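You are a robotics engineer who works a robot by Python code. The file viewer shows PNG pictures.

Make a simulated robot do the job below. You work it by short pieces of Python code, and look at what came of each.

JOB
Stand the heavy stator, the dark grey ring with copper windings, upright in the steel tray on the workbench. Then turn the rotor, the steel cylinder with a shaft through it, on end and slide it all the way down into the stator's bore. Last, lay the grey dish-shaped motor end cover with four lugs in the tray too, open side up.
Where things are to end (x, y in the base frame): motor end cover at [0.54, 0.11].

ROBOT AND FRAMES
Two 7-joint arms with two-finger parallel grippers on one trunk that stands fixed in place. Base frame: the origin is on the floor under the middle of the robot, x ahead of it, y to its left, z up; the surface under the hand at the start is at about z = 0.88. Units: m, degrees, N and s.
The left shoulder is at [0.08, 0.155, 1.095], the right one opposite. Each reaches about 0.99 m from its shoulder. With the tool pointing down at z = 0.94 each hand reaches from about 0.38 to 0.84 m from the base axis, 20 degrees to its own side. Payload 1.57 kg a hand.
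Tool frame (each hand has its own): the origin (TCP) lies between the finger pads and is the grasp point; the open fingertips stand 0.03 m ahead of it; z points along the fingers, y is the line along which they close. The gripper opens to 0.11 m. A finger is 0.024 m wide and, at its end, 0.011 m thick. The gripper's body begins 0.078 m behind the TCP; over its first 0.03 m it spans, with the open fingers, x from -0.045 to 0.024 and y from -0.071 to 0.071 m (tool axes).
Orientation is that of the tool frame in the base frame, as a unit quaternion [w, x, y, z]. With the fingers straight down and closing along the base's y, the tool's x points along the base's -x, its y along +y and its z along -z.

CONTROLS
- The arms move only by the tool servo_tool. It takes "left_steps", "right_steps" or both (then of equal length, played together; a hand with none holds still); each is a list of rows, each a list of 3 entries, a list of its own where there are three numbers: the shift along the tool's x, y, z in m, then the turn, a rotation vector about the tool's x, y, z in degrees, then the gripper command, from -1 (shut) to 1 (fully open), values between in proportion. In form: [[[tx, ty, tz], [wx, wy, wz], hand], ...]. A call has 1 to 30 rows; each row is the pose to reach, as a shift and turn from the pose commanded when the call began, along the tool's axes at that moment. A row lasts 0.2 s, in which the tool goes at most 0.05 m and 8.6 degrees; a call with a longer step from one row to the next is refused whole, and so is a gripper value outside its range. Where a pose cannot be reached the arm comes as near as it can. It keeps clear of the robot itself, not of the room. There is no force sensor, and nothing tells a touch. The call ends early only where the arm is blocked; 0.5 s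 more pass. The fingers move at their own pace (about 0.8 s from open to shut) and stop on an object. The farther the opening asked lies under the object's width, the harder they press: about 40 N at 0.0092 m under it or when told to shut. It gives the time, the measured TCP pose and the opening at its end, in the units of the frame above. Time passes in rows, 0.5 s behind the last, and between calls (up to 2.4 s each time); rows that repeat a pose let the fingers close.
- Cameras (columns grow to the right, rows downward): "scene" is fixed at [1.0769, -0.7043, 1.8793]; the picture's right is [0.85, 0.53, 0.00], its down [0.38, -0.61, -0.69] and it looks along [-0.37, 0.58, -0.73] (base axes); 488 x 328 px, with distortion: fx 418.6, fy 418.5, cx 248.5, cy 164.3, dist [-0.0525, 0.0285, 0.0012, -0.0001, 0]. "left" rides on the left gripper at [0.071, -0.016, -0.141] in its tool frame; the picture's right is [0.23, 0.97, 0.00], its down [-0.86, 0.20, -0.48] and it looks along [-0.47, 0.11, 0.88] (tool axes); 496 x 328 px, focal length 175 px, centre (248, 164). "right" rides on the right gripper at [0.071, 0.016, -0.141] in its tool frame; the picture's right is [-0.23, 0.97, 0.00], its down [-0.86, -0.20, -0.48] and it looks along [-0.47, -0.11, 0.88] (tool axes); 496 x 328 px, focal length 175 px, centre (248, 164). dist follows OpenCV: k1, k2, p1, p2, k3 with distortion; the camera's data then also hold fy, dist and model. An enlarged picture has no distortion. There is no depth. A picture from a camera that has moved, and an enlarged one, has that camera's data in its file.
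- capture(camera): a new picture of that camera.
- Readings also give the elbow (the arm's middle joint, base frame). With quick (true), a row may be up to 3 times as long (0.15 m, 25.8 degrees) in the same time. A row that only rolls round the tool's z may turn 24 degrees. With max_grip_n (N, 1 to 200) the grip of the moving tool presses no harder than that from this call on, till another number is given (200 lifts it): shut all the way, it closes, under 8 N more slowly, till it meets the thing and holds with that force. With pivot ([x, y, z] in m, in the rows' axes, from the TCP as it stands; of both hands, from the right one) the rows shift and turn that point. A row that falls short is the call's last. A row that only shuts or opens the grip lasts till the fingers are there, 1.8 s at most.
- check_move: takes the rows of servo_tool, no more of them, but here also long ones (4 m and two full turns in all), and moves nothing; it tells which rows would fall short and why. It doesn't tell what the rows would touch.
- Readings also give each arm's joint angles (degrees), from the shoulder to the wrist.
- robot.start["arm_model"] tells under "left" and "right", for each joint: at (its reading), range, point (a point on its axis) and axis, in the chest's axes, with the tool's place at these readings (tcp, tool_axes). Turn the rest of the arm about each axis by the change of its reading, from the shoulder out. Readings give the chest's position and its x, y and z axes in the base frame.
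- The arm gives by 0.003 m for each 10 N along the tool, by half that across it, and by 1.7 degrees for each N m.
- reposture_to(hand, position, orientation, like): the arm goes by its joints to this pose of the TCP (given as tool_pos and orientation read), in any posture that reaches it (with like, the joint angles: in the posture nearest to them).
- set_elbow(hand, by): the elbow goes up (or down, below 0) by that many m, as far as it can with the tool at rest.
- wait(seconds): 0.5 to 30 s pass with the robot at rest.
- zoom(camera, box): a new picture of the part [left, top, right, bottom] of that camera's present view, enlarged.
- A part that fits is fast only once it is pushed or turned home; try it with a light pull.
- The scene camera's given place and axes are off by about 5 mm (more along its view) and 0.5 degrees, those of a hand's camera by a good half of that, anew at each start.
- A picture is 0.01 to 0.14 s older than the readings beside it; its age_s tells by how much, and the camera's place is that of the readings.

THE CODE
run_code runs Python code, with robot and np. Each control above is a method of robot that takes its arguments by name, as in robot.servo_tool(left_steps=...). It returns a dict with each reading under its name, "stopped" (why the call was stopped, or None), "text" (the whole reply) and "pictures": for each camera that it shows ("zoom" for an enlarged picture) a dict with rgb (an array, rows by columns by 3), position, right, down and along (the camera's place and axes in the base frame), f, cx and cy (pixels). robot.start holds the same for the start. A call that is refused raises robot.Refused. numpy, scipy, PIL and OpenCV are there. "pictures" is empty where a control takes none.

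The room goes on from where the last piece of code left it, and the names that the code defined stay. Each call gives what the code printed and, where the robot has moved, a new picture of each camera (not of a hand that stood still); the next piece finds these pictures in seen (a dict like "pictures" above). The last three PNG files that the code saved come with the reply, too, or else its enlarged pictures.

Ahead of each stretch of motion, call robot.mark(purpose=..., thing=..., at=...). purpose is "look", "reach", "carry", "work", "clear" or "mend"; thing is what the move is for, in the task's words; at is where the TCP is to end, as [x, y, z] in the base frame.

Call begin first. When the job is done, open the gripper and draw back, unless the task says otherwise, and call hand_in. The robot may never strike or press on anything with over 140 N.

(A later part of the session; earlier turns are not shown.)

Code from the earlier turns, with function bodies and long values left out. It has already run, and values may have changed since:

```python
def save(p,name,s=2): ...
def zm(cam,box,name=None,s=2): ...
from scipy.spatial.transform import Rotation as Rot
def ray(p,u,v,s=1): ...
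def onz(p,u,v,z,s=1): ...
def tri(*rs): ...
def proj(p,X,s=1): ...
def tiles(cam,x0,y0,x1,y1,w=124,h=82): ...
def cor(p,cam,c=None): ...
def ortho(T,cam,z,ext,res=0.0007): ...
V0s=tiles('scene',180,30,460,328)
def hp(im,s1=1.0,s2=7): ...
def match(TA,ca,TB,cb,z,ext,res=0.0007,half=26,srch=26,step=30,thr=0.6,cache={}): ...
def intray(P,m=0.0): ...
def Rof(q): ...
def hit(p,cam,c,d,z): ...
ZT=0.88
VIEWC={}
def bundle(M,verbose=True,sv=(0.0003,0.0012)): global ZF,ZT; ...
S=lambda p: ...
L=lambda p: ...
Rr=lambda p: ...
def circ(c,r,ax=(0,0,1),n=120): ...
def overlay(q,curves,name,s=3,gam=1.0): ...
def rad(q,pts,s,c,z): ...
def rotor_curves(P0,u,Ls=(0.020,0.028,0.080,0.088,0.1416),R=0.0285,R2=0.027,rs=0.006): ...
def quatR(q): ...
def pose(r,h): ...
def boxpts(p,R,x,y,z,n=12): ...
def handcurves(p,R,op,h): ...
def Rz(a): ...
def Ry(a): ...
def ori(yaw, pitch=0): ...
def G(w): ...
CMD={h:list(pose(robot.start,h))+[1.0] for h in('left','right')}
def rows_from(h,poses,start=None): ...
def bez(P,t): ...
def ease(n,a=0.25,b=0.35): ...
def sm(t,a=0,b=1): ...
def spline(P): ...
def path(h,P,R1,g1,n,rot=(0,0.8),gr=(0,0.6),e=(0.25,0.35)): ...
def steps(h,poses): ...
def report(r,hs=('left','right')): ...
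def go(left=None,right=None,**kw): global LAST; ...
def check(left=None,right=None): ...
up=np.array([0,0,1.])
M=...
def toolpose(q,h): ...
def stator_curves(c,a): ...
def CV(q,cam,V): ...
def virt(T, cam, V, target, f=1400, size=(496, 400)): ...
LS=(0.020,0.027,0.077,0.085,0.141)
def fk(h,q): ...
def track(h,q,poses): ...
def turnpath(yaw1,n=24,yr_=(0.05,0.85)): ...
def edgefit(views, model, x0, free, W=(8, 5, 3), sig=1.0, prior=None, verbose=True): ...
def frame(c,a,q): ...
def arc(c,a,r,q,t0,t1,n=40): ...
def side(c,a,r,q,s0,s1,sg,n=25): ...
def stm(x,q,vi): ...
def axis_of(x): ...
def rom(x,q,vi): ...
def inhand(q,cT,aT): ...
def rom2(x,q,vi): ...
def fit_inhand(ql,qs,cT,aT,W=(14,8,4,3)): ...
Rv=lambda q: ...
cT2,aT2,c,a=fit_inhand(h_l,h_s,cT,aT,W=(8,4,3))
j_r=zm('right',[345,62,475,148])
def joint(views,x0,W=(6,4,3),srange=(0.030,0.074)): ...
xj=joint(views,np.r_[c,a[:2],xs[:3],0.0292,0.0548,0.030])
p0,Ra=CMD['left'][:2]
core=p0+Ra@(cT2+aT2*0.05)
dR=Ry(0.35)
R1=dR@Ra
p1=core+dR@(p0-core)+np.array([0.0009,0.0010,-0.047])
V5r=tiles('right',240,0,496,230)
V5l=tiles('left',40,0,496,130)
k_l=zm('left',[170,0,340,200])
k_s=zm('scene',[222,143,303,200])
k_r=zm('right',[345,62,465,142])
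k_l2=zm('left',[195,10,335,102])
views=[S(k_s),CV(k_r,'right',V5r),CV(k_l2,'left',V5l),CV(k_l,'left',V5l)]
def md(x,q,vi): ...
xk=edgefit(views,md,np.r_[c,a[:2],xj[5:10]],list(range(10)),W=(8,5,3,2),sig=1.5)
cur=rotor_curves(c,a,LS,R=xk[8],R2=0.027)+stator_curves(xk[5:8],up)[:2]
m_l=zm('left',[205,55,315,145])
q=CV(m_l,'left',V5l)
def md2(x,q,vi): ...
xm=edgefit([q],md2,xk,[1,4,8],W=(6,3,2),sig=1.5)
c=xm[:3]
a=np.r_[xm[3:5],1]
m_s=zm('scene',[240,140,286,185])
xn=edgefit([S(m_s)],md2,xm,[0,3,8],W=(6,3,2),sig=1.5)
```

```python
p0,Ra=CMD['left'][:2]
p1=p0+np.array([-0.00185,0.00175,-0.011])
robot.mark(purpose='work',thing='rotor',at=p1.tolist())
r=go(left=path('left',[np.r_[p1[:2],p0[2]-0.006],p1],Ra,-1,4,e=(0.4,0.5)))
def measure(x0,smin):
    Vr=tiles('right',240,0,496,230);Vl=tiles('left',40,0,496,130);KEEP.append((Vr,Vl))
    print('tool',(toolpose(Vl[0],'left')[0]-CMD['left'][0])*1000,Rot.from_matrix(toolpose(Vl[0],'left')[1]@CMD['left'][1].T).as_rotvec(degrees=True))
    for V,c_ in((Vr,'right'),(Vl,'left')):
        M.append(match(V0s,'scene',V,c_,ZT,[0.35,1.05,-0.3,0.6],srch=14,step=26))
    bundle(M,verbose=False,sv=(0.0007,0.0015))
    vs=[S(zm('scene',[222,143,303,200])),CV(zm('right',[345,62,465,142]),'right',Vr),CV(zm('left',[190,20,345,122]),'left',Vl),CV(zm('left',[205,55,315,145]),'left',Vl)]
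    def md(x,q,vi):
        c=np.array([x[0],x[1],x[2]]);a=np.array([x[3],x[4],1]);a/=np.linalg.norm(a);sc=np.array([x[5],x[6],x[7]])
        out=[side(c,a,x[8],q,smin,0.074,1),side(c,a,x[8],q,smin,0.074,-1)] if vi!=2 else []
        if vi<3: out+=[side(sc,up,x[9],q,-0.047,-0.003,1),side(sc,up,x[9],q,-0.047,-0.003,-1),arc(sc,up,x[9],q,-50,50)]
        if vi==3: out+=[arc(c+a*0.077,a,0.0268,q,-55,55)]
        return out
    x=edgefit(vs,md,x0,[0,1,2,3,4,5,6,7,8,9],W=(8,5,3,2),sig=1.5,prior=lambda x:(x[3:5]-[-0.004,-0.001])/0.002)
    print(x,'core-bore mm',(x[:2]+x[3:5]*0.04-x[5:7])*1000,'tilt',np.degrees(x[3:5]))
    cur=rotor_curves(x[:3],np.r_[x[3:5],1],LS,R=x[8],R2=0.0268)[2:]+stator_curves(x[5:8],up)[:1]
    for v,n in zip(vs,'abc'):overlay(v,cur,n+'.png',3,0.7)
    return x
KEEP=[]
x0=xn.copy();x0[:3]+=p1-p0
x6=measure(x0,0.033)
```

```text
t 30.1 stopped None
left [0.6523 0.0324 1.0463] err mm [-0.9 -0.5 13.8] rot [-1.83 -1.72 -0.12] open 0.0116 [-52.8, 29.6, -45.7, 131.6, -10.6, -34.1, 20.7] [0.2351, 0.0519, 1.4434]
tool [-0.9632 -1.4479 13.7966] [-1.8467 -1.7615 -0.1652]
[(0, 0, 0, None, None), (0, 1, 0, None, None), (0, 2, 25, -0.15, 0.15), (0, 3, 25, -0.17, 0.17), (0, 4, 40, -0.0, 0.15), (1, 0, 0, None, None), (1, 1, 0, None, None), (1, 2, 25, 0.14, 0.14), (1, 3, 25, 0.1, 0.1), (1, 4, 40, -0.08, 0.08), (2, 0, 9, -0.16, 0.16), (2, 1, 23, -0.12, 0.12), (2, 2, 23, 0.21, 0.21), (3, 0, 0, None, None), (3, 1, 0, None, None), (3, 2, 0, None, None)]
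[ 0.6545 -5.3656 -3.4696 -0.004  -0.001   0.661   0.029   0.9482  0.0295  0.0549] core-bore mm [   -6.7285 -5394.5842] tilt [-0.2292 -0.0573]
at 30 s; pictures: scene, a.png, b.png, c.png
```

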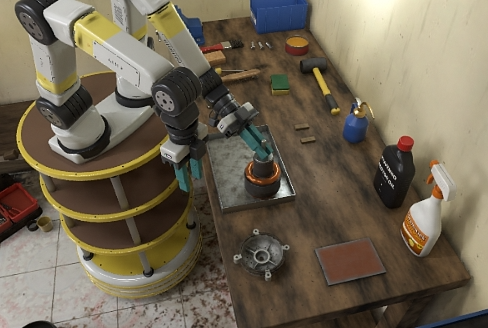

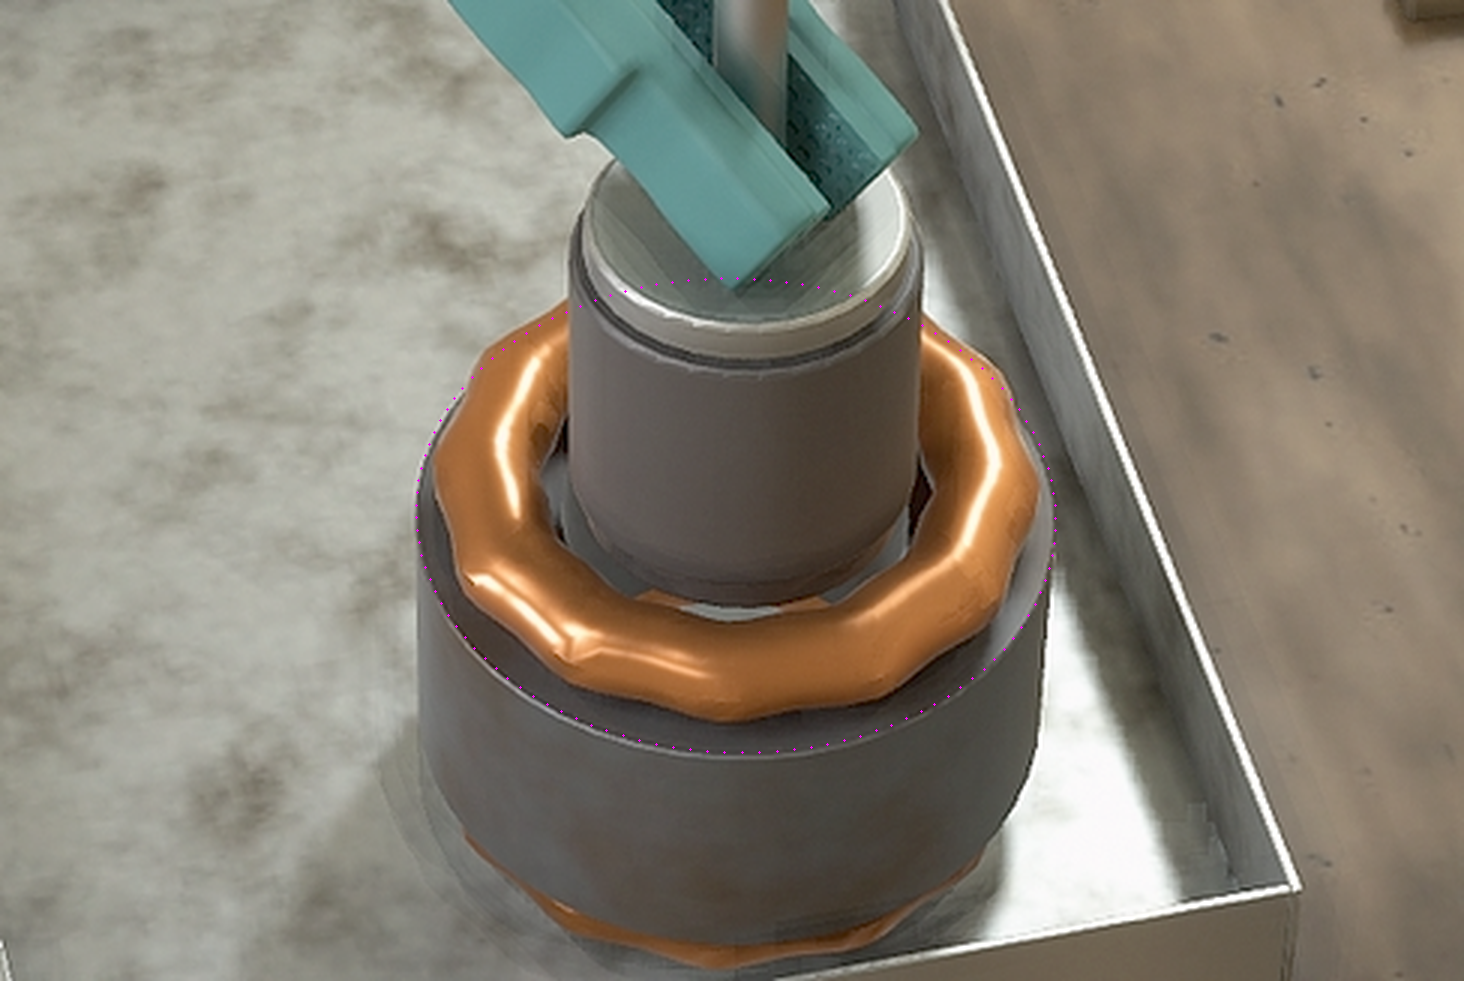

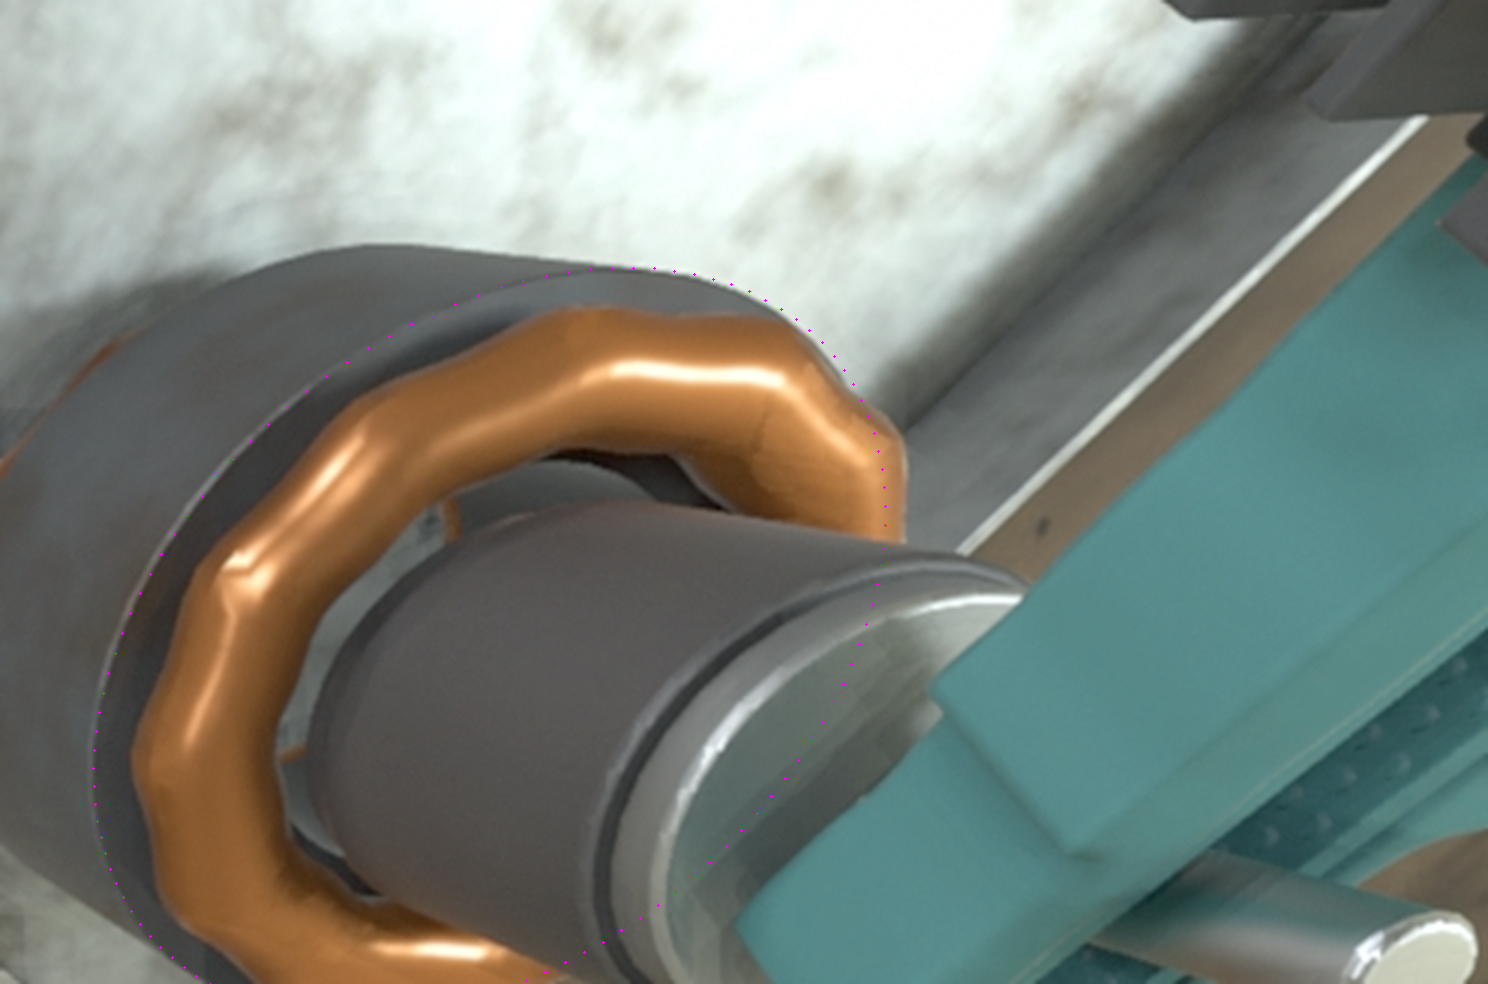

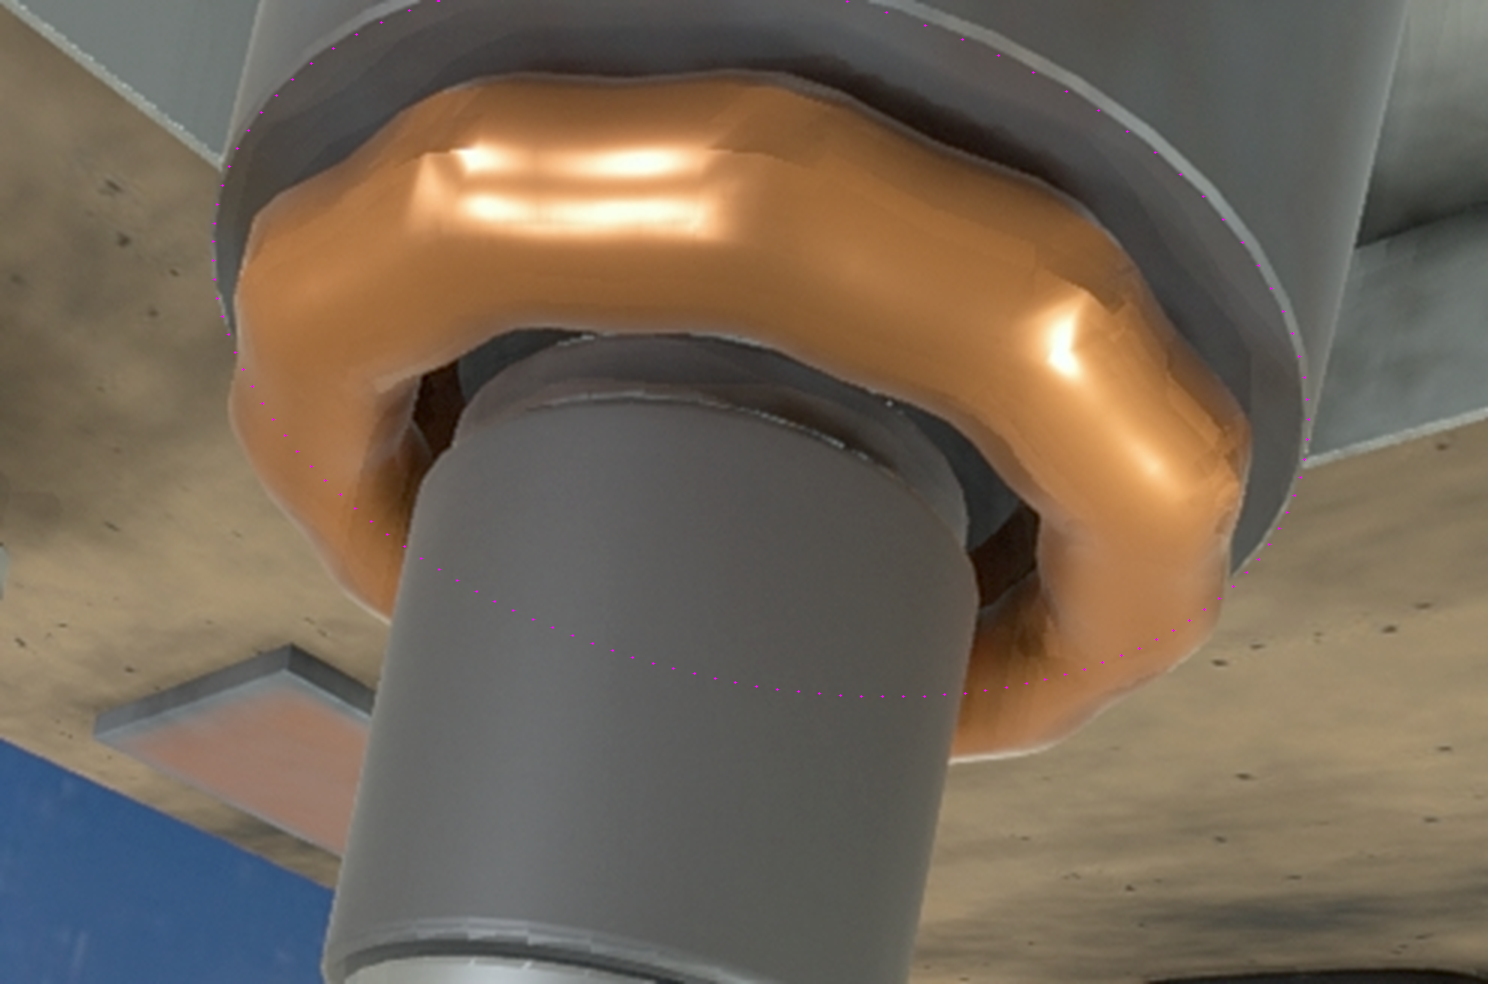

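```python
p0,Ra=CMD['left'][:2]
p1=p0+np.array([0,0,0.017])
robot.mark(purpose='mend',thing='rotor',at=p1.tolist())
r=go(left=path('left',[p1],Ra,-1,4,e=(0.3,0.6)))
x0=xn.copy();x0[:3]+=[-0.0015,0.0015,0.003]
x7=measure(x0,0.033)
```

```text
t 31.3 stopped None
left [0.6528 0.0317 1.0492] err mm [-0.4 -1.2 -0.3] rot [ 0.3   0.37 -0.06] open 0.0116 [-54.8, 28.3, -47.0, 130.5, -10.1, -29.0, 18.9] [0.2252, 0.0518, 1.4475]
tool [-0.4929 -1.5872 -0.2294] [0.1887 0.1577 0.0077]
[(0, 0, 25, 0.0, 0.12), (0, 1, 25, -0.09, 0.22), (0, 2, 25, -0.15, 0.15), (0, 3, 25, -0.01, 0.14), (0, 4, 40, -0.0, 0.13), (1, 0, 17, 0.09, 0.12), (1, 1, 25, 0.03, 0.27), (1, 2, 25, 0.15, 0.15), (1, 3, 25, 0.13, 0.13), (1, 4, 40, -0.0, 0.11), (2, 0, 9, -0.12, 0.33), (2, 1, 22, -0.14, 0.18), (2, 2, 19, 0.23, 0.24), (3, 0, 25, 0.04, 0.3), (3, 1, 25, 0.07, 0.07), (3, 2, 40, 0.0, 0.01)]
[ 0.6614  0.03    0.9394 -0.0039 -0.001   0.6609  0.0293  0.9482  0.0295  0.0549] core-bore mm [0.3961 0.7274] tilt [-0.221  -0.0556]
at 31 s; pictures: scene, left, a.png, b.png, c.png
```

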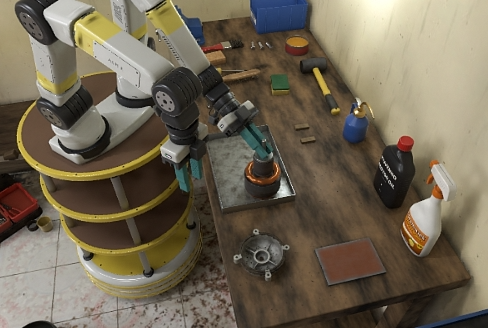

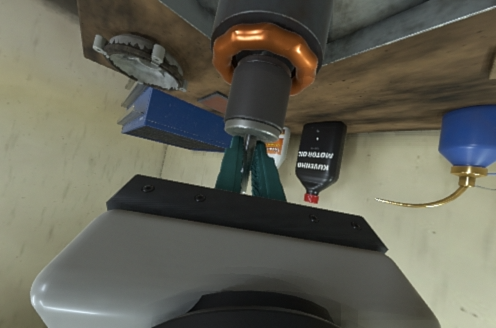

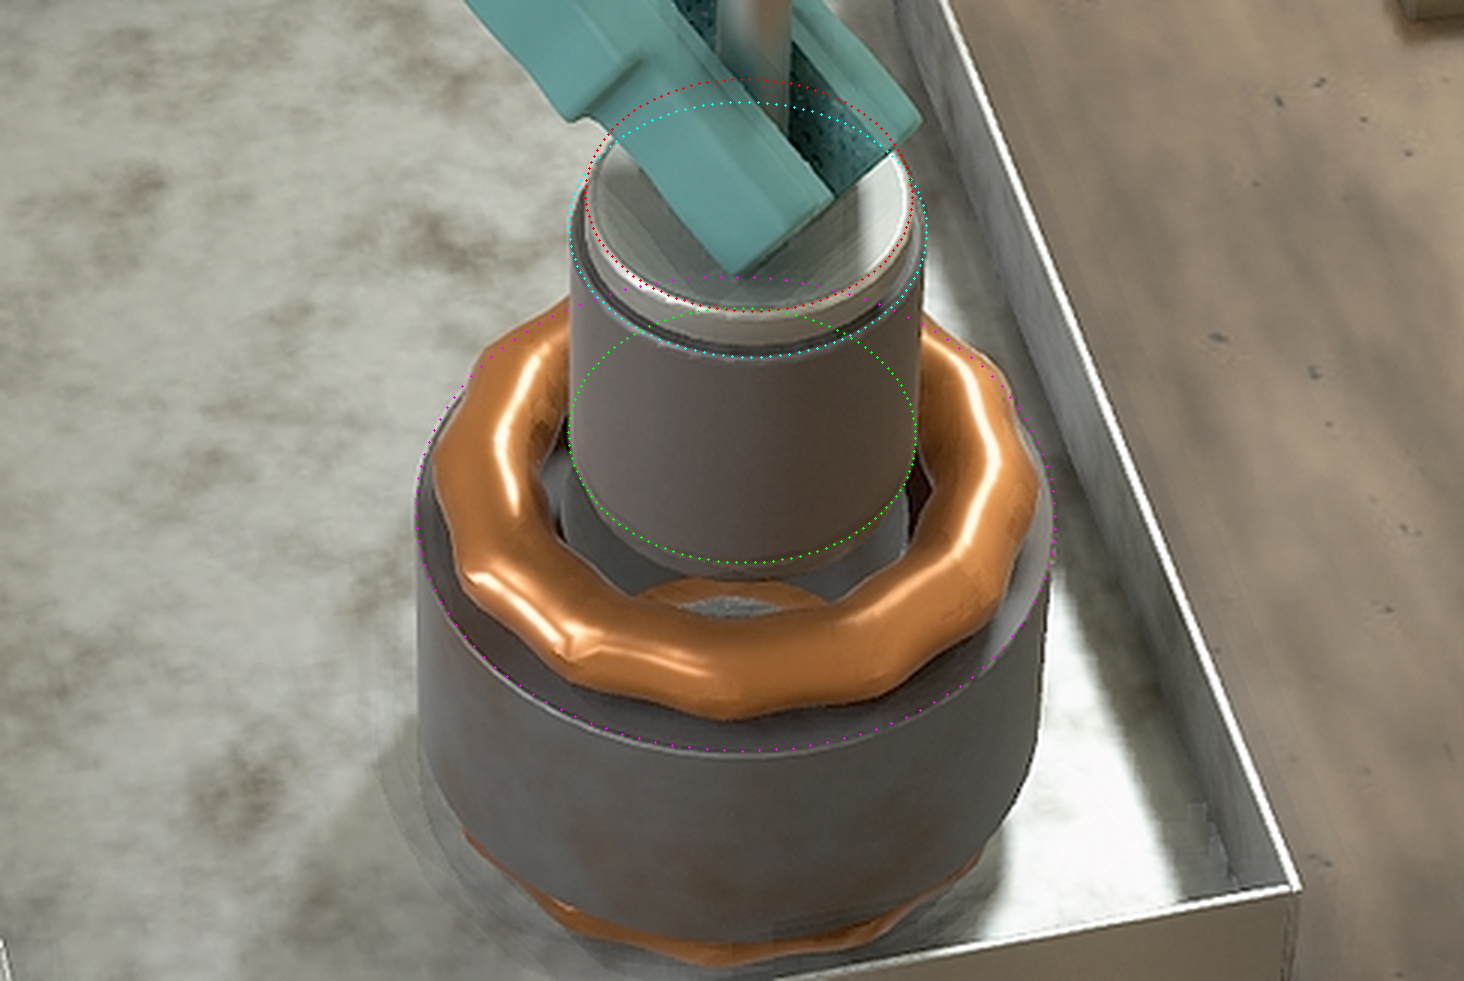

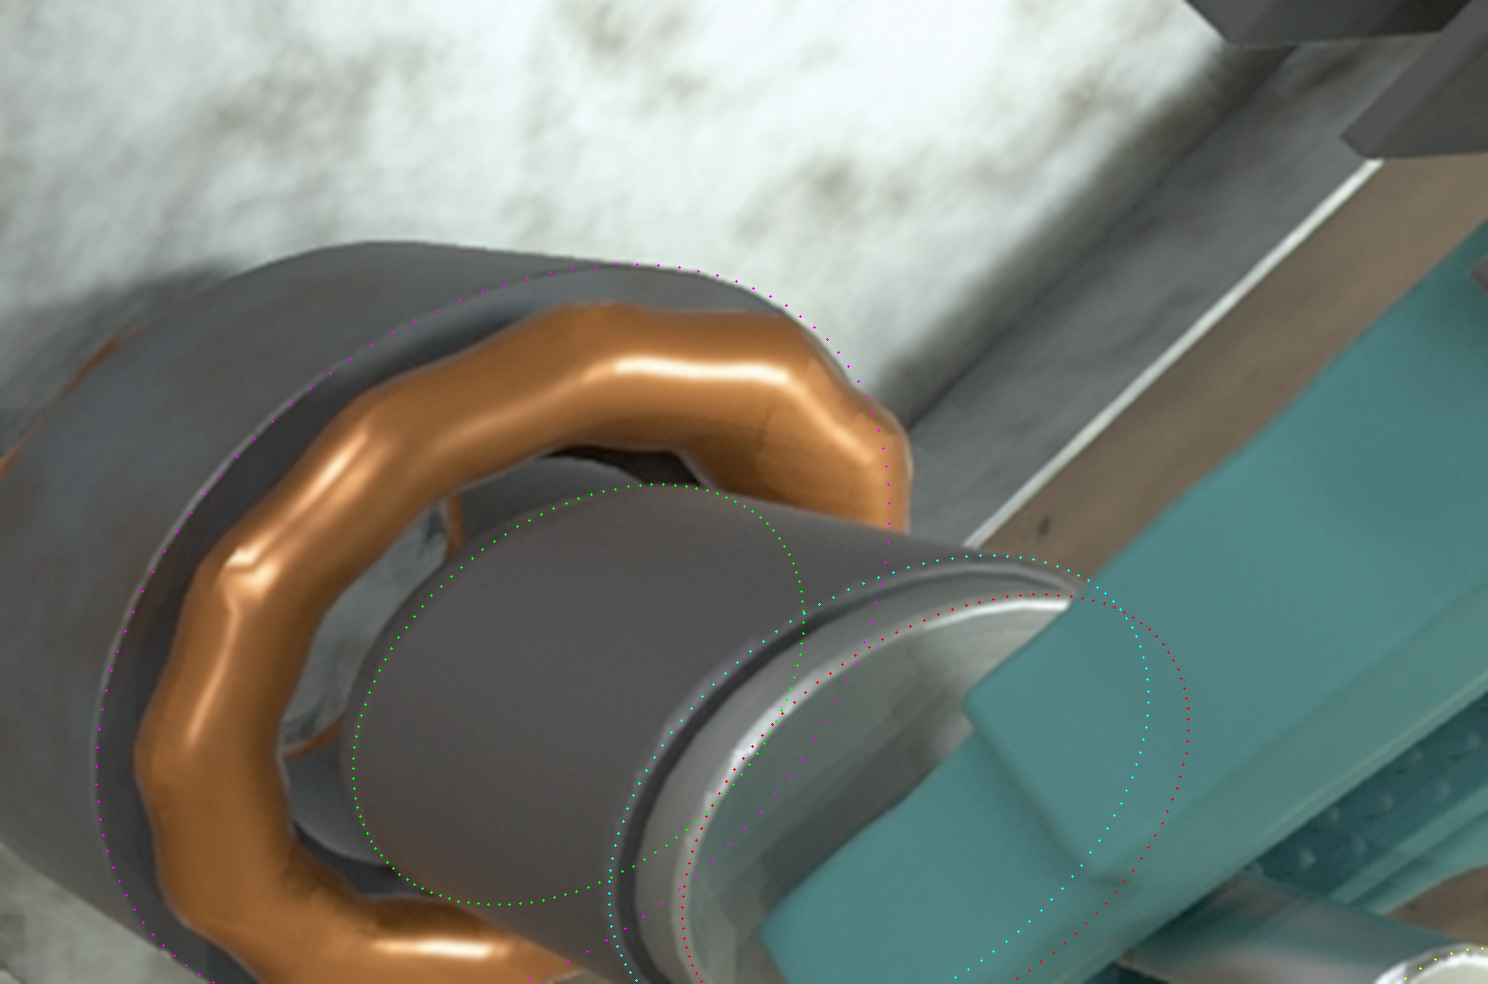

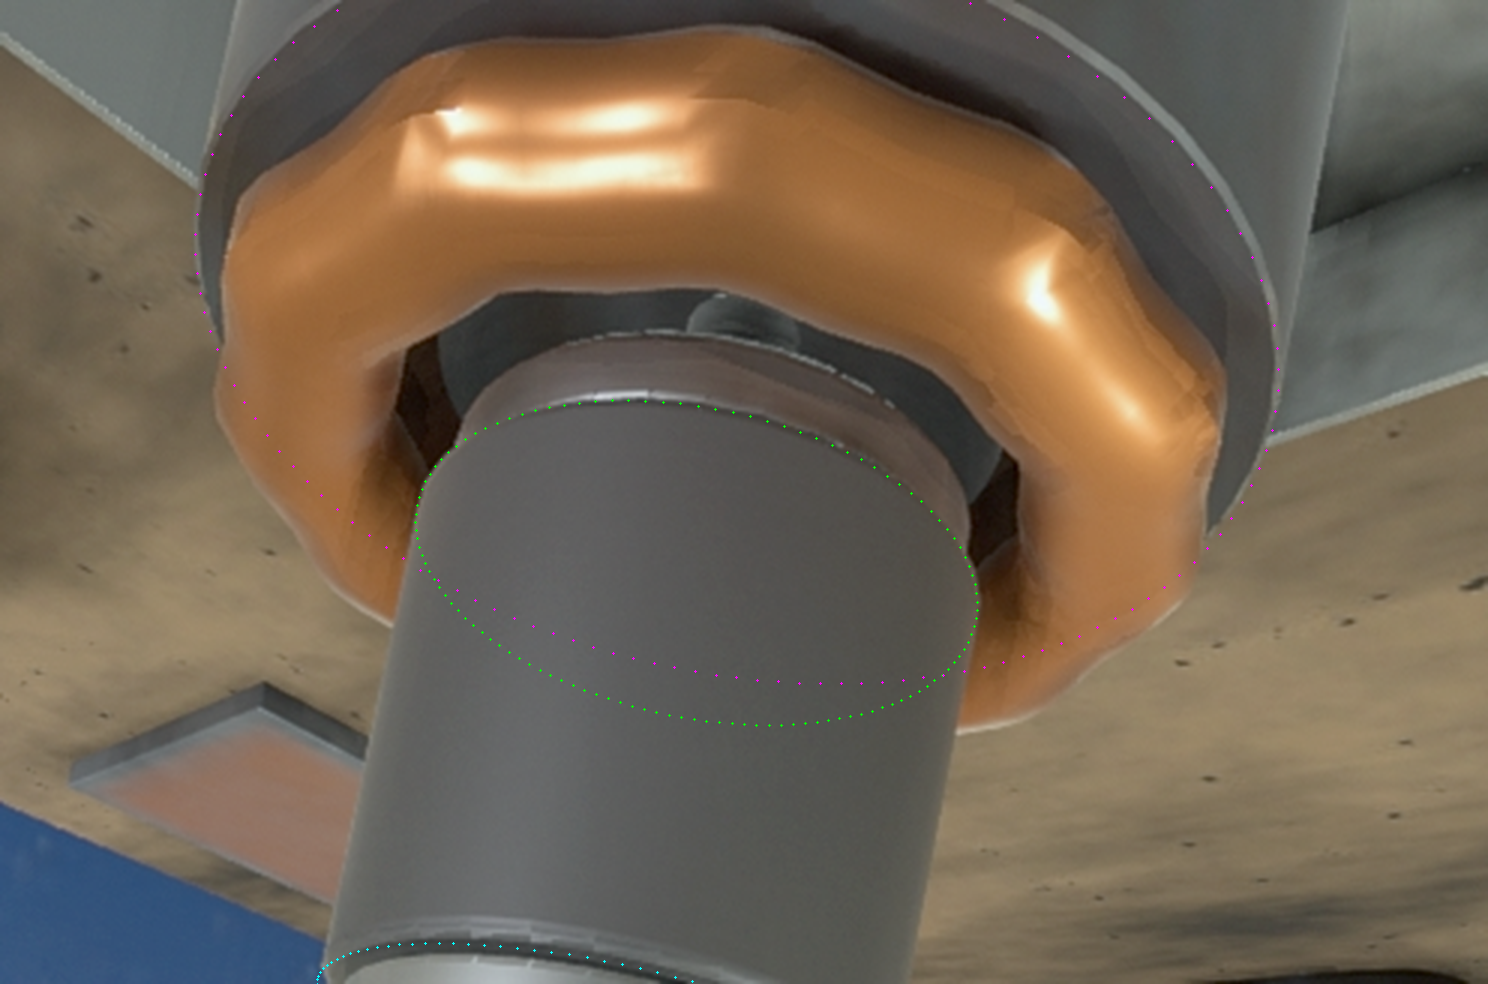

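```python
p0,Ra=CMD['left'][:2]
p1=p0+np.array([-0.0005,-0.0004,-0.009])
robot.mark(purpose='work',thing='rotor',at=p1.tolist())
r=go(left=path('left',[np.r_[p1[:2],p0[2]-0.002],p1],Ra,-1,5,e=(0.3,0.4)))
x0=x7.copy();x0[:3]+=pose(r,'left')[0]-np.array([0.6528,0.0315,1.0492]);x0[:2]=x7[:2]+[-0.0004,-0.0005]
x8=measure(x0,0.036)
```

```text
t 32.3 stopped None
left [0.6504 0.0315 1.0403] err mm [-2.3 -1.  -0.2] rot [ 0.19  0.28 -0.12] open 0.0115 [-54.2, 29.4, -46.4, 131.2, -9.8, -30.8, 19.1] [0.2301, 0.0496, 1.4472]
tool [-1.8132 -0.5179  0.0441] [ 0.1411  0.0982 -0.145 ]
code25:33: RuntimeWarning: invalid value encountered in arccos
  a,v,w,D=frame(c,a,q);th=np.arccos(r/D);return c+r*(np.cos(th)*v+sg*np.sin(th)*w)+np.outer(np.linspace(s0,s1,n),a)
[(0, 0, 25, -0.27, 0.27), (0, 1, 25, -0.26, 0.26), (0, 2, 25, 0.04, 0.04), (0, 3, 25, -0.1, 0.16), (0, 4, 40, -0.18, 0.18), (1, 0, 25, 0.23, 0.23), (1, 1, 25, 0.02, 0.07), (1, 2, 25, 0.38, 0.38), (1, 3, 25, 0.12, 0.12), (1, 4, 40, -0.12, 0.12), (2, 0, 14, 0.33, 0.33), (2, 1, 25, -0.39, 0.39), (2, 2, 40, 0.15, 0.16), (3, 0, 25, -0.11, 0.11), (3, 1, 25, -0.1, 0.16), (3, 2, 40, 0.0, 0.05)]
[ 0.6599  0.0303  0.9308 -0.0039 -0.0008  0.6608  0.0294  0.9477  0.0295  0.0548] core-bore mm [-1.0624  0.9488] tilt [-0.2257 -0.0469]
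at 32 s; pictures: scene, left, a.png, b.png, c.png
```

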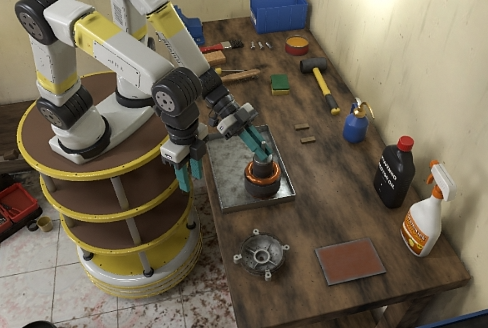

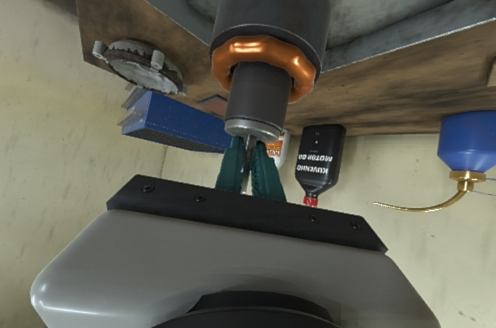

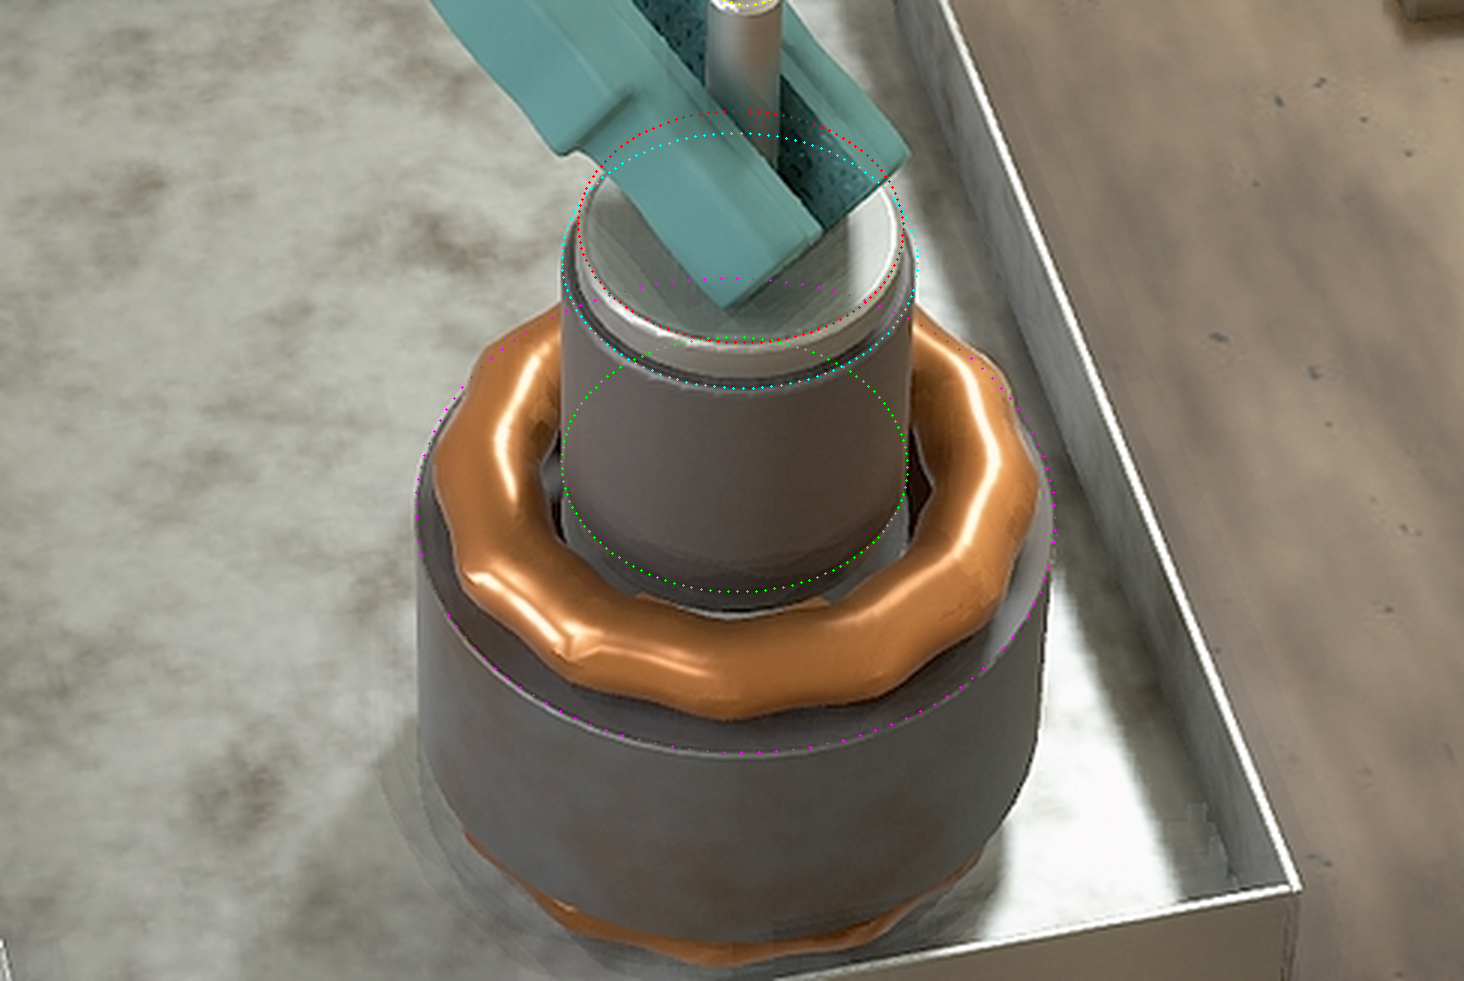

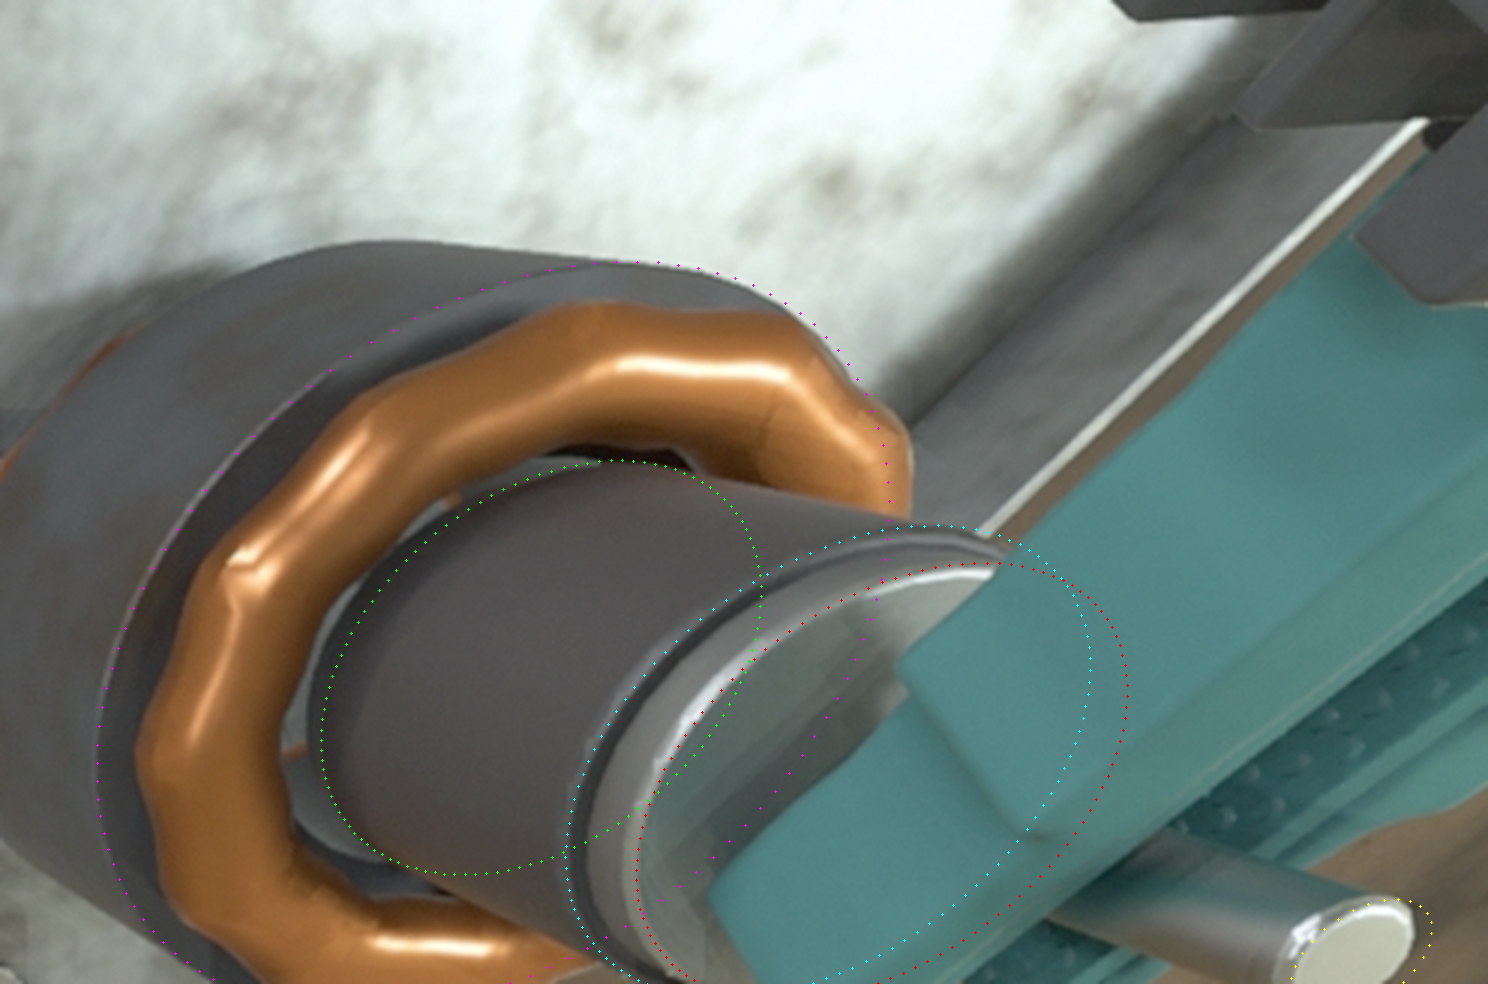

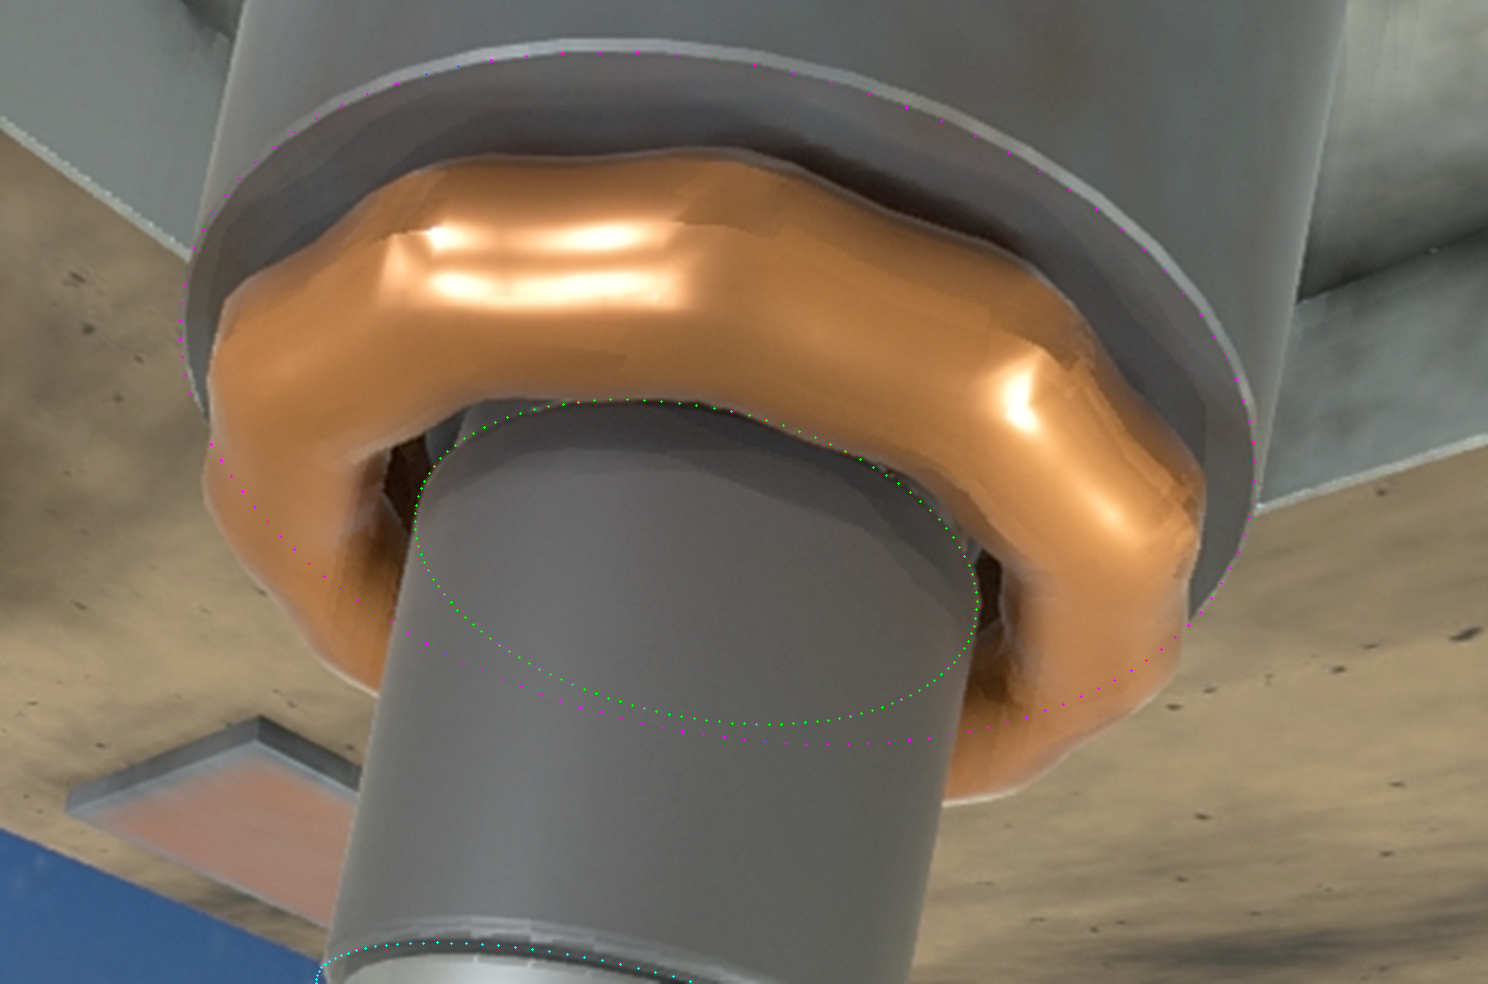

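```python
p0,Ra=CMD['left'][:2]
p1=p0+np.array([0.0009,-0.0007,-0.015]);p2=p1+np.array([0,0,-0.0358])
robot.mark(purpose='work',thing='rotor',at=p2.tolist())
r=go(left=path('left',[np.r_[p1[:2],p0[2]-0.004],p1],Ra,-1,6,e=(0.25,0.3)))
ez=pose(r,'left')[0][2]-p1[2];er=np.degrees(Rot.from_matrix(pose(r,'left')[1]@Ra.T).magnitude())
if ez<0.0018 and er<0.8:
    r=go(left=path('left',[p2],Ra,-1,10,e=(0.25,0.5)))
n_s=zm('scene',[222,143,303,200],'a.png',3);n_r=zm('right',[345,62,465,142],'b.png',3);n_l=zm('left',[160,30,350,170],'c.png',3)
```

```text
t 33.6 stopped None
left [0.6517 0.0304 1.031 ] err mm [-1.9 -1.4  5.5] rot [ 0.58 -0.01 -0.14] open 0.0116 [-53.3, 31.3, -45.7, 131.2, -9.4, -32.5, 19.3] [0.2346, 0.0443, 1.4388]
at 34 s; pictures: scene, left, a.png, b.png, c.png
```

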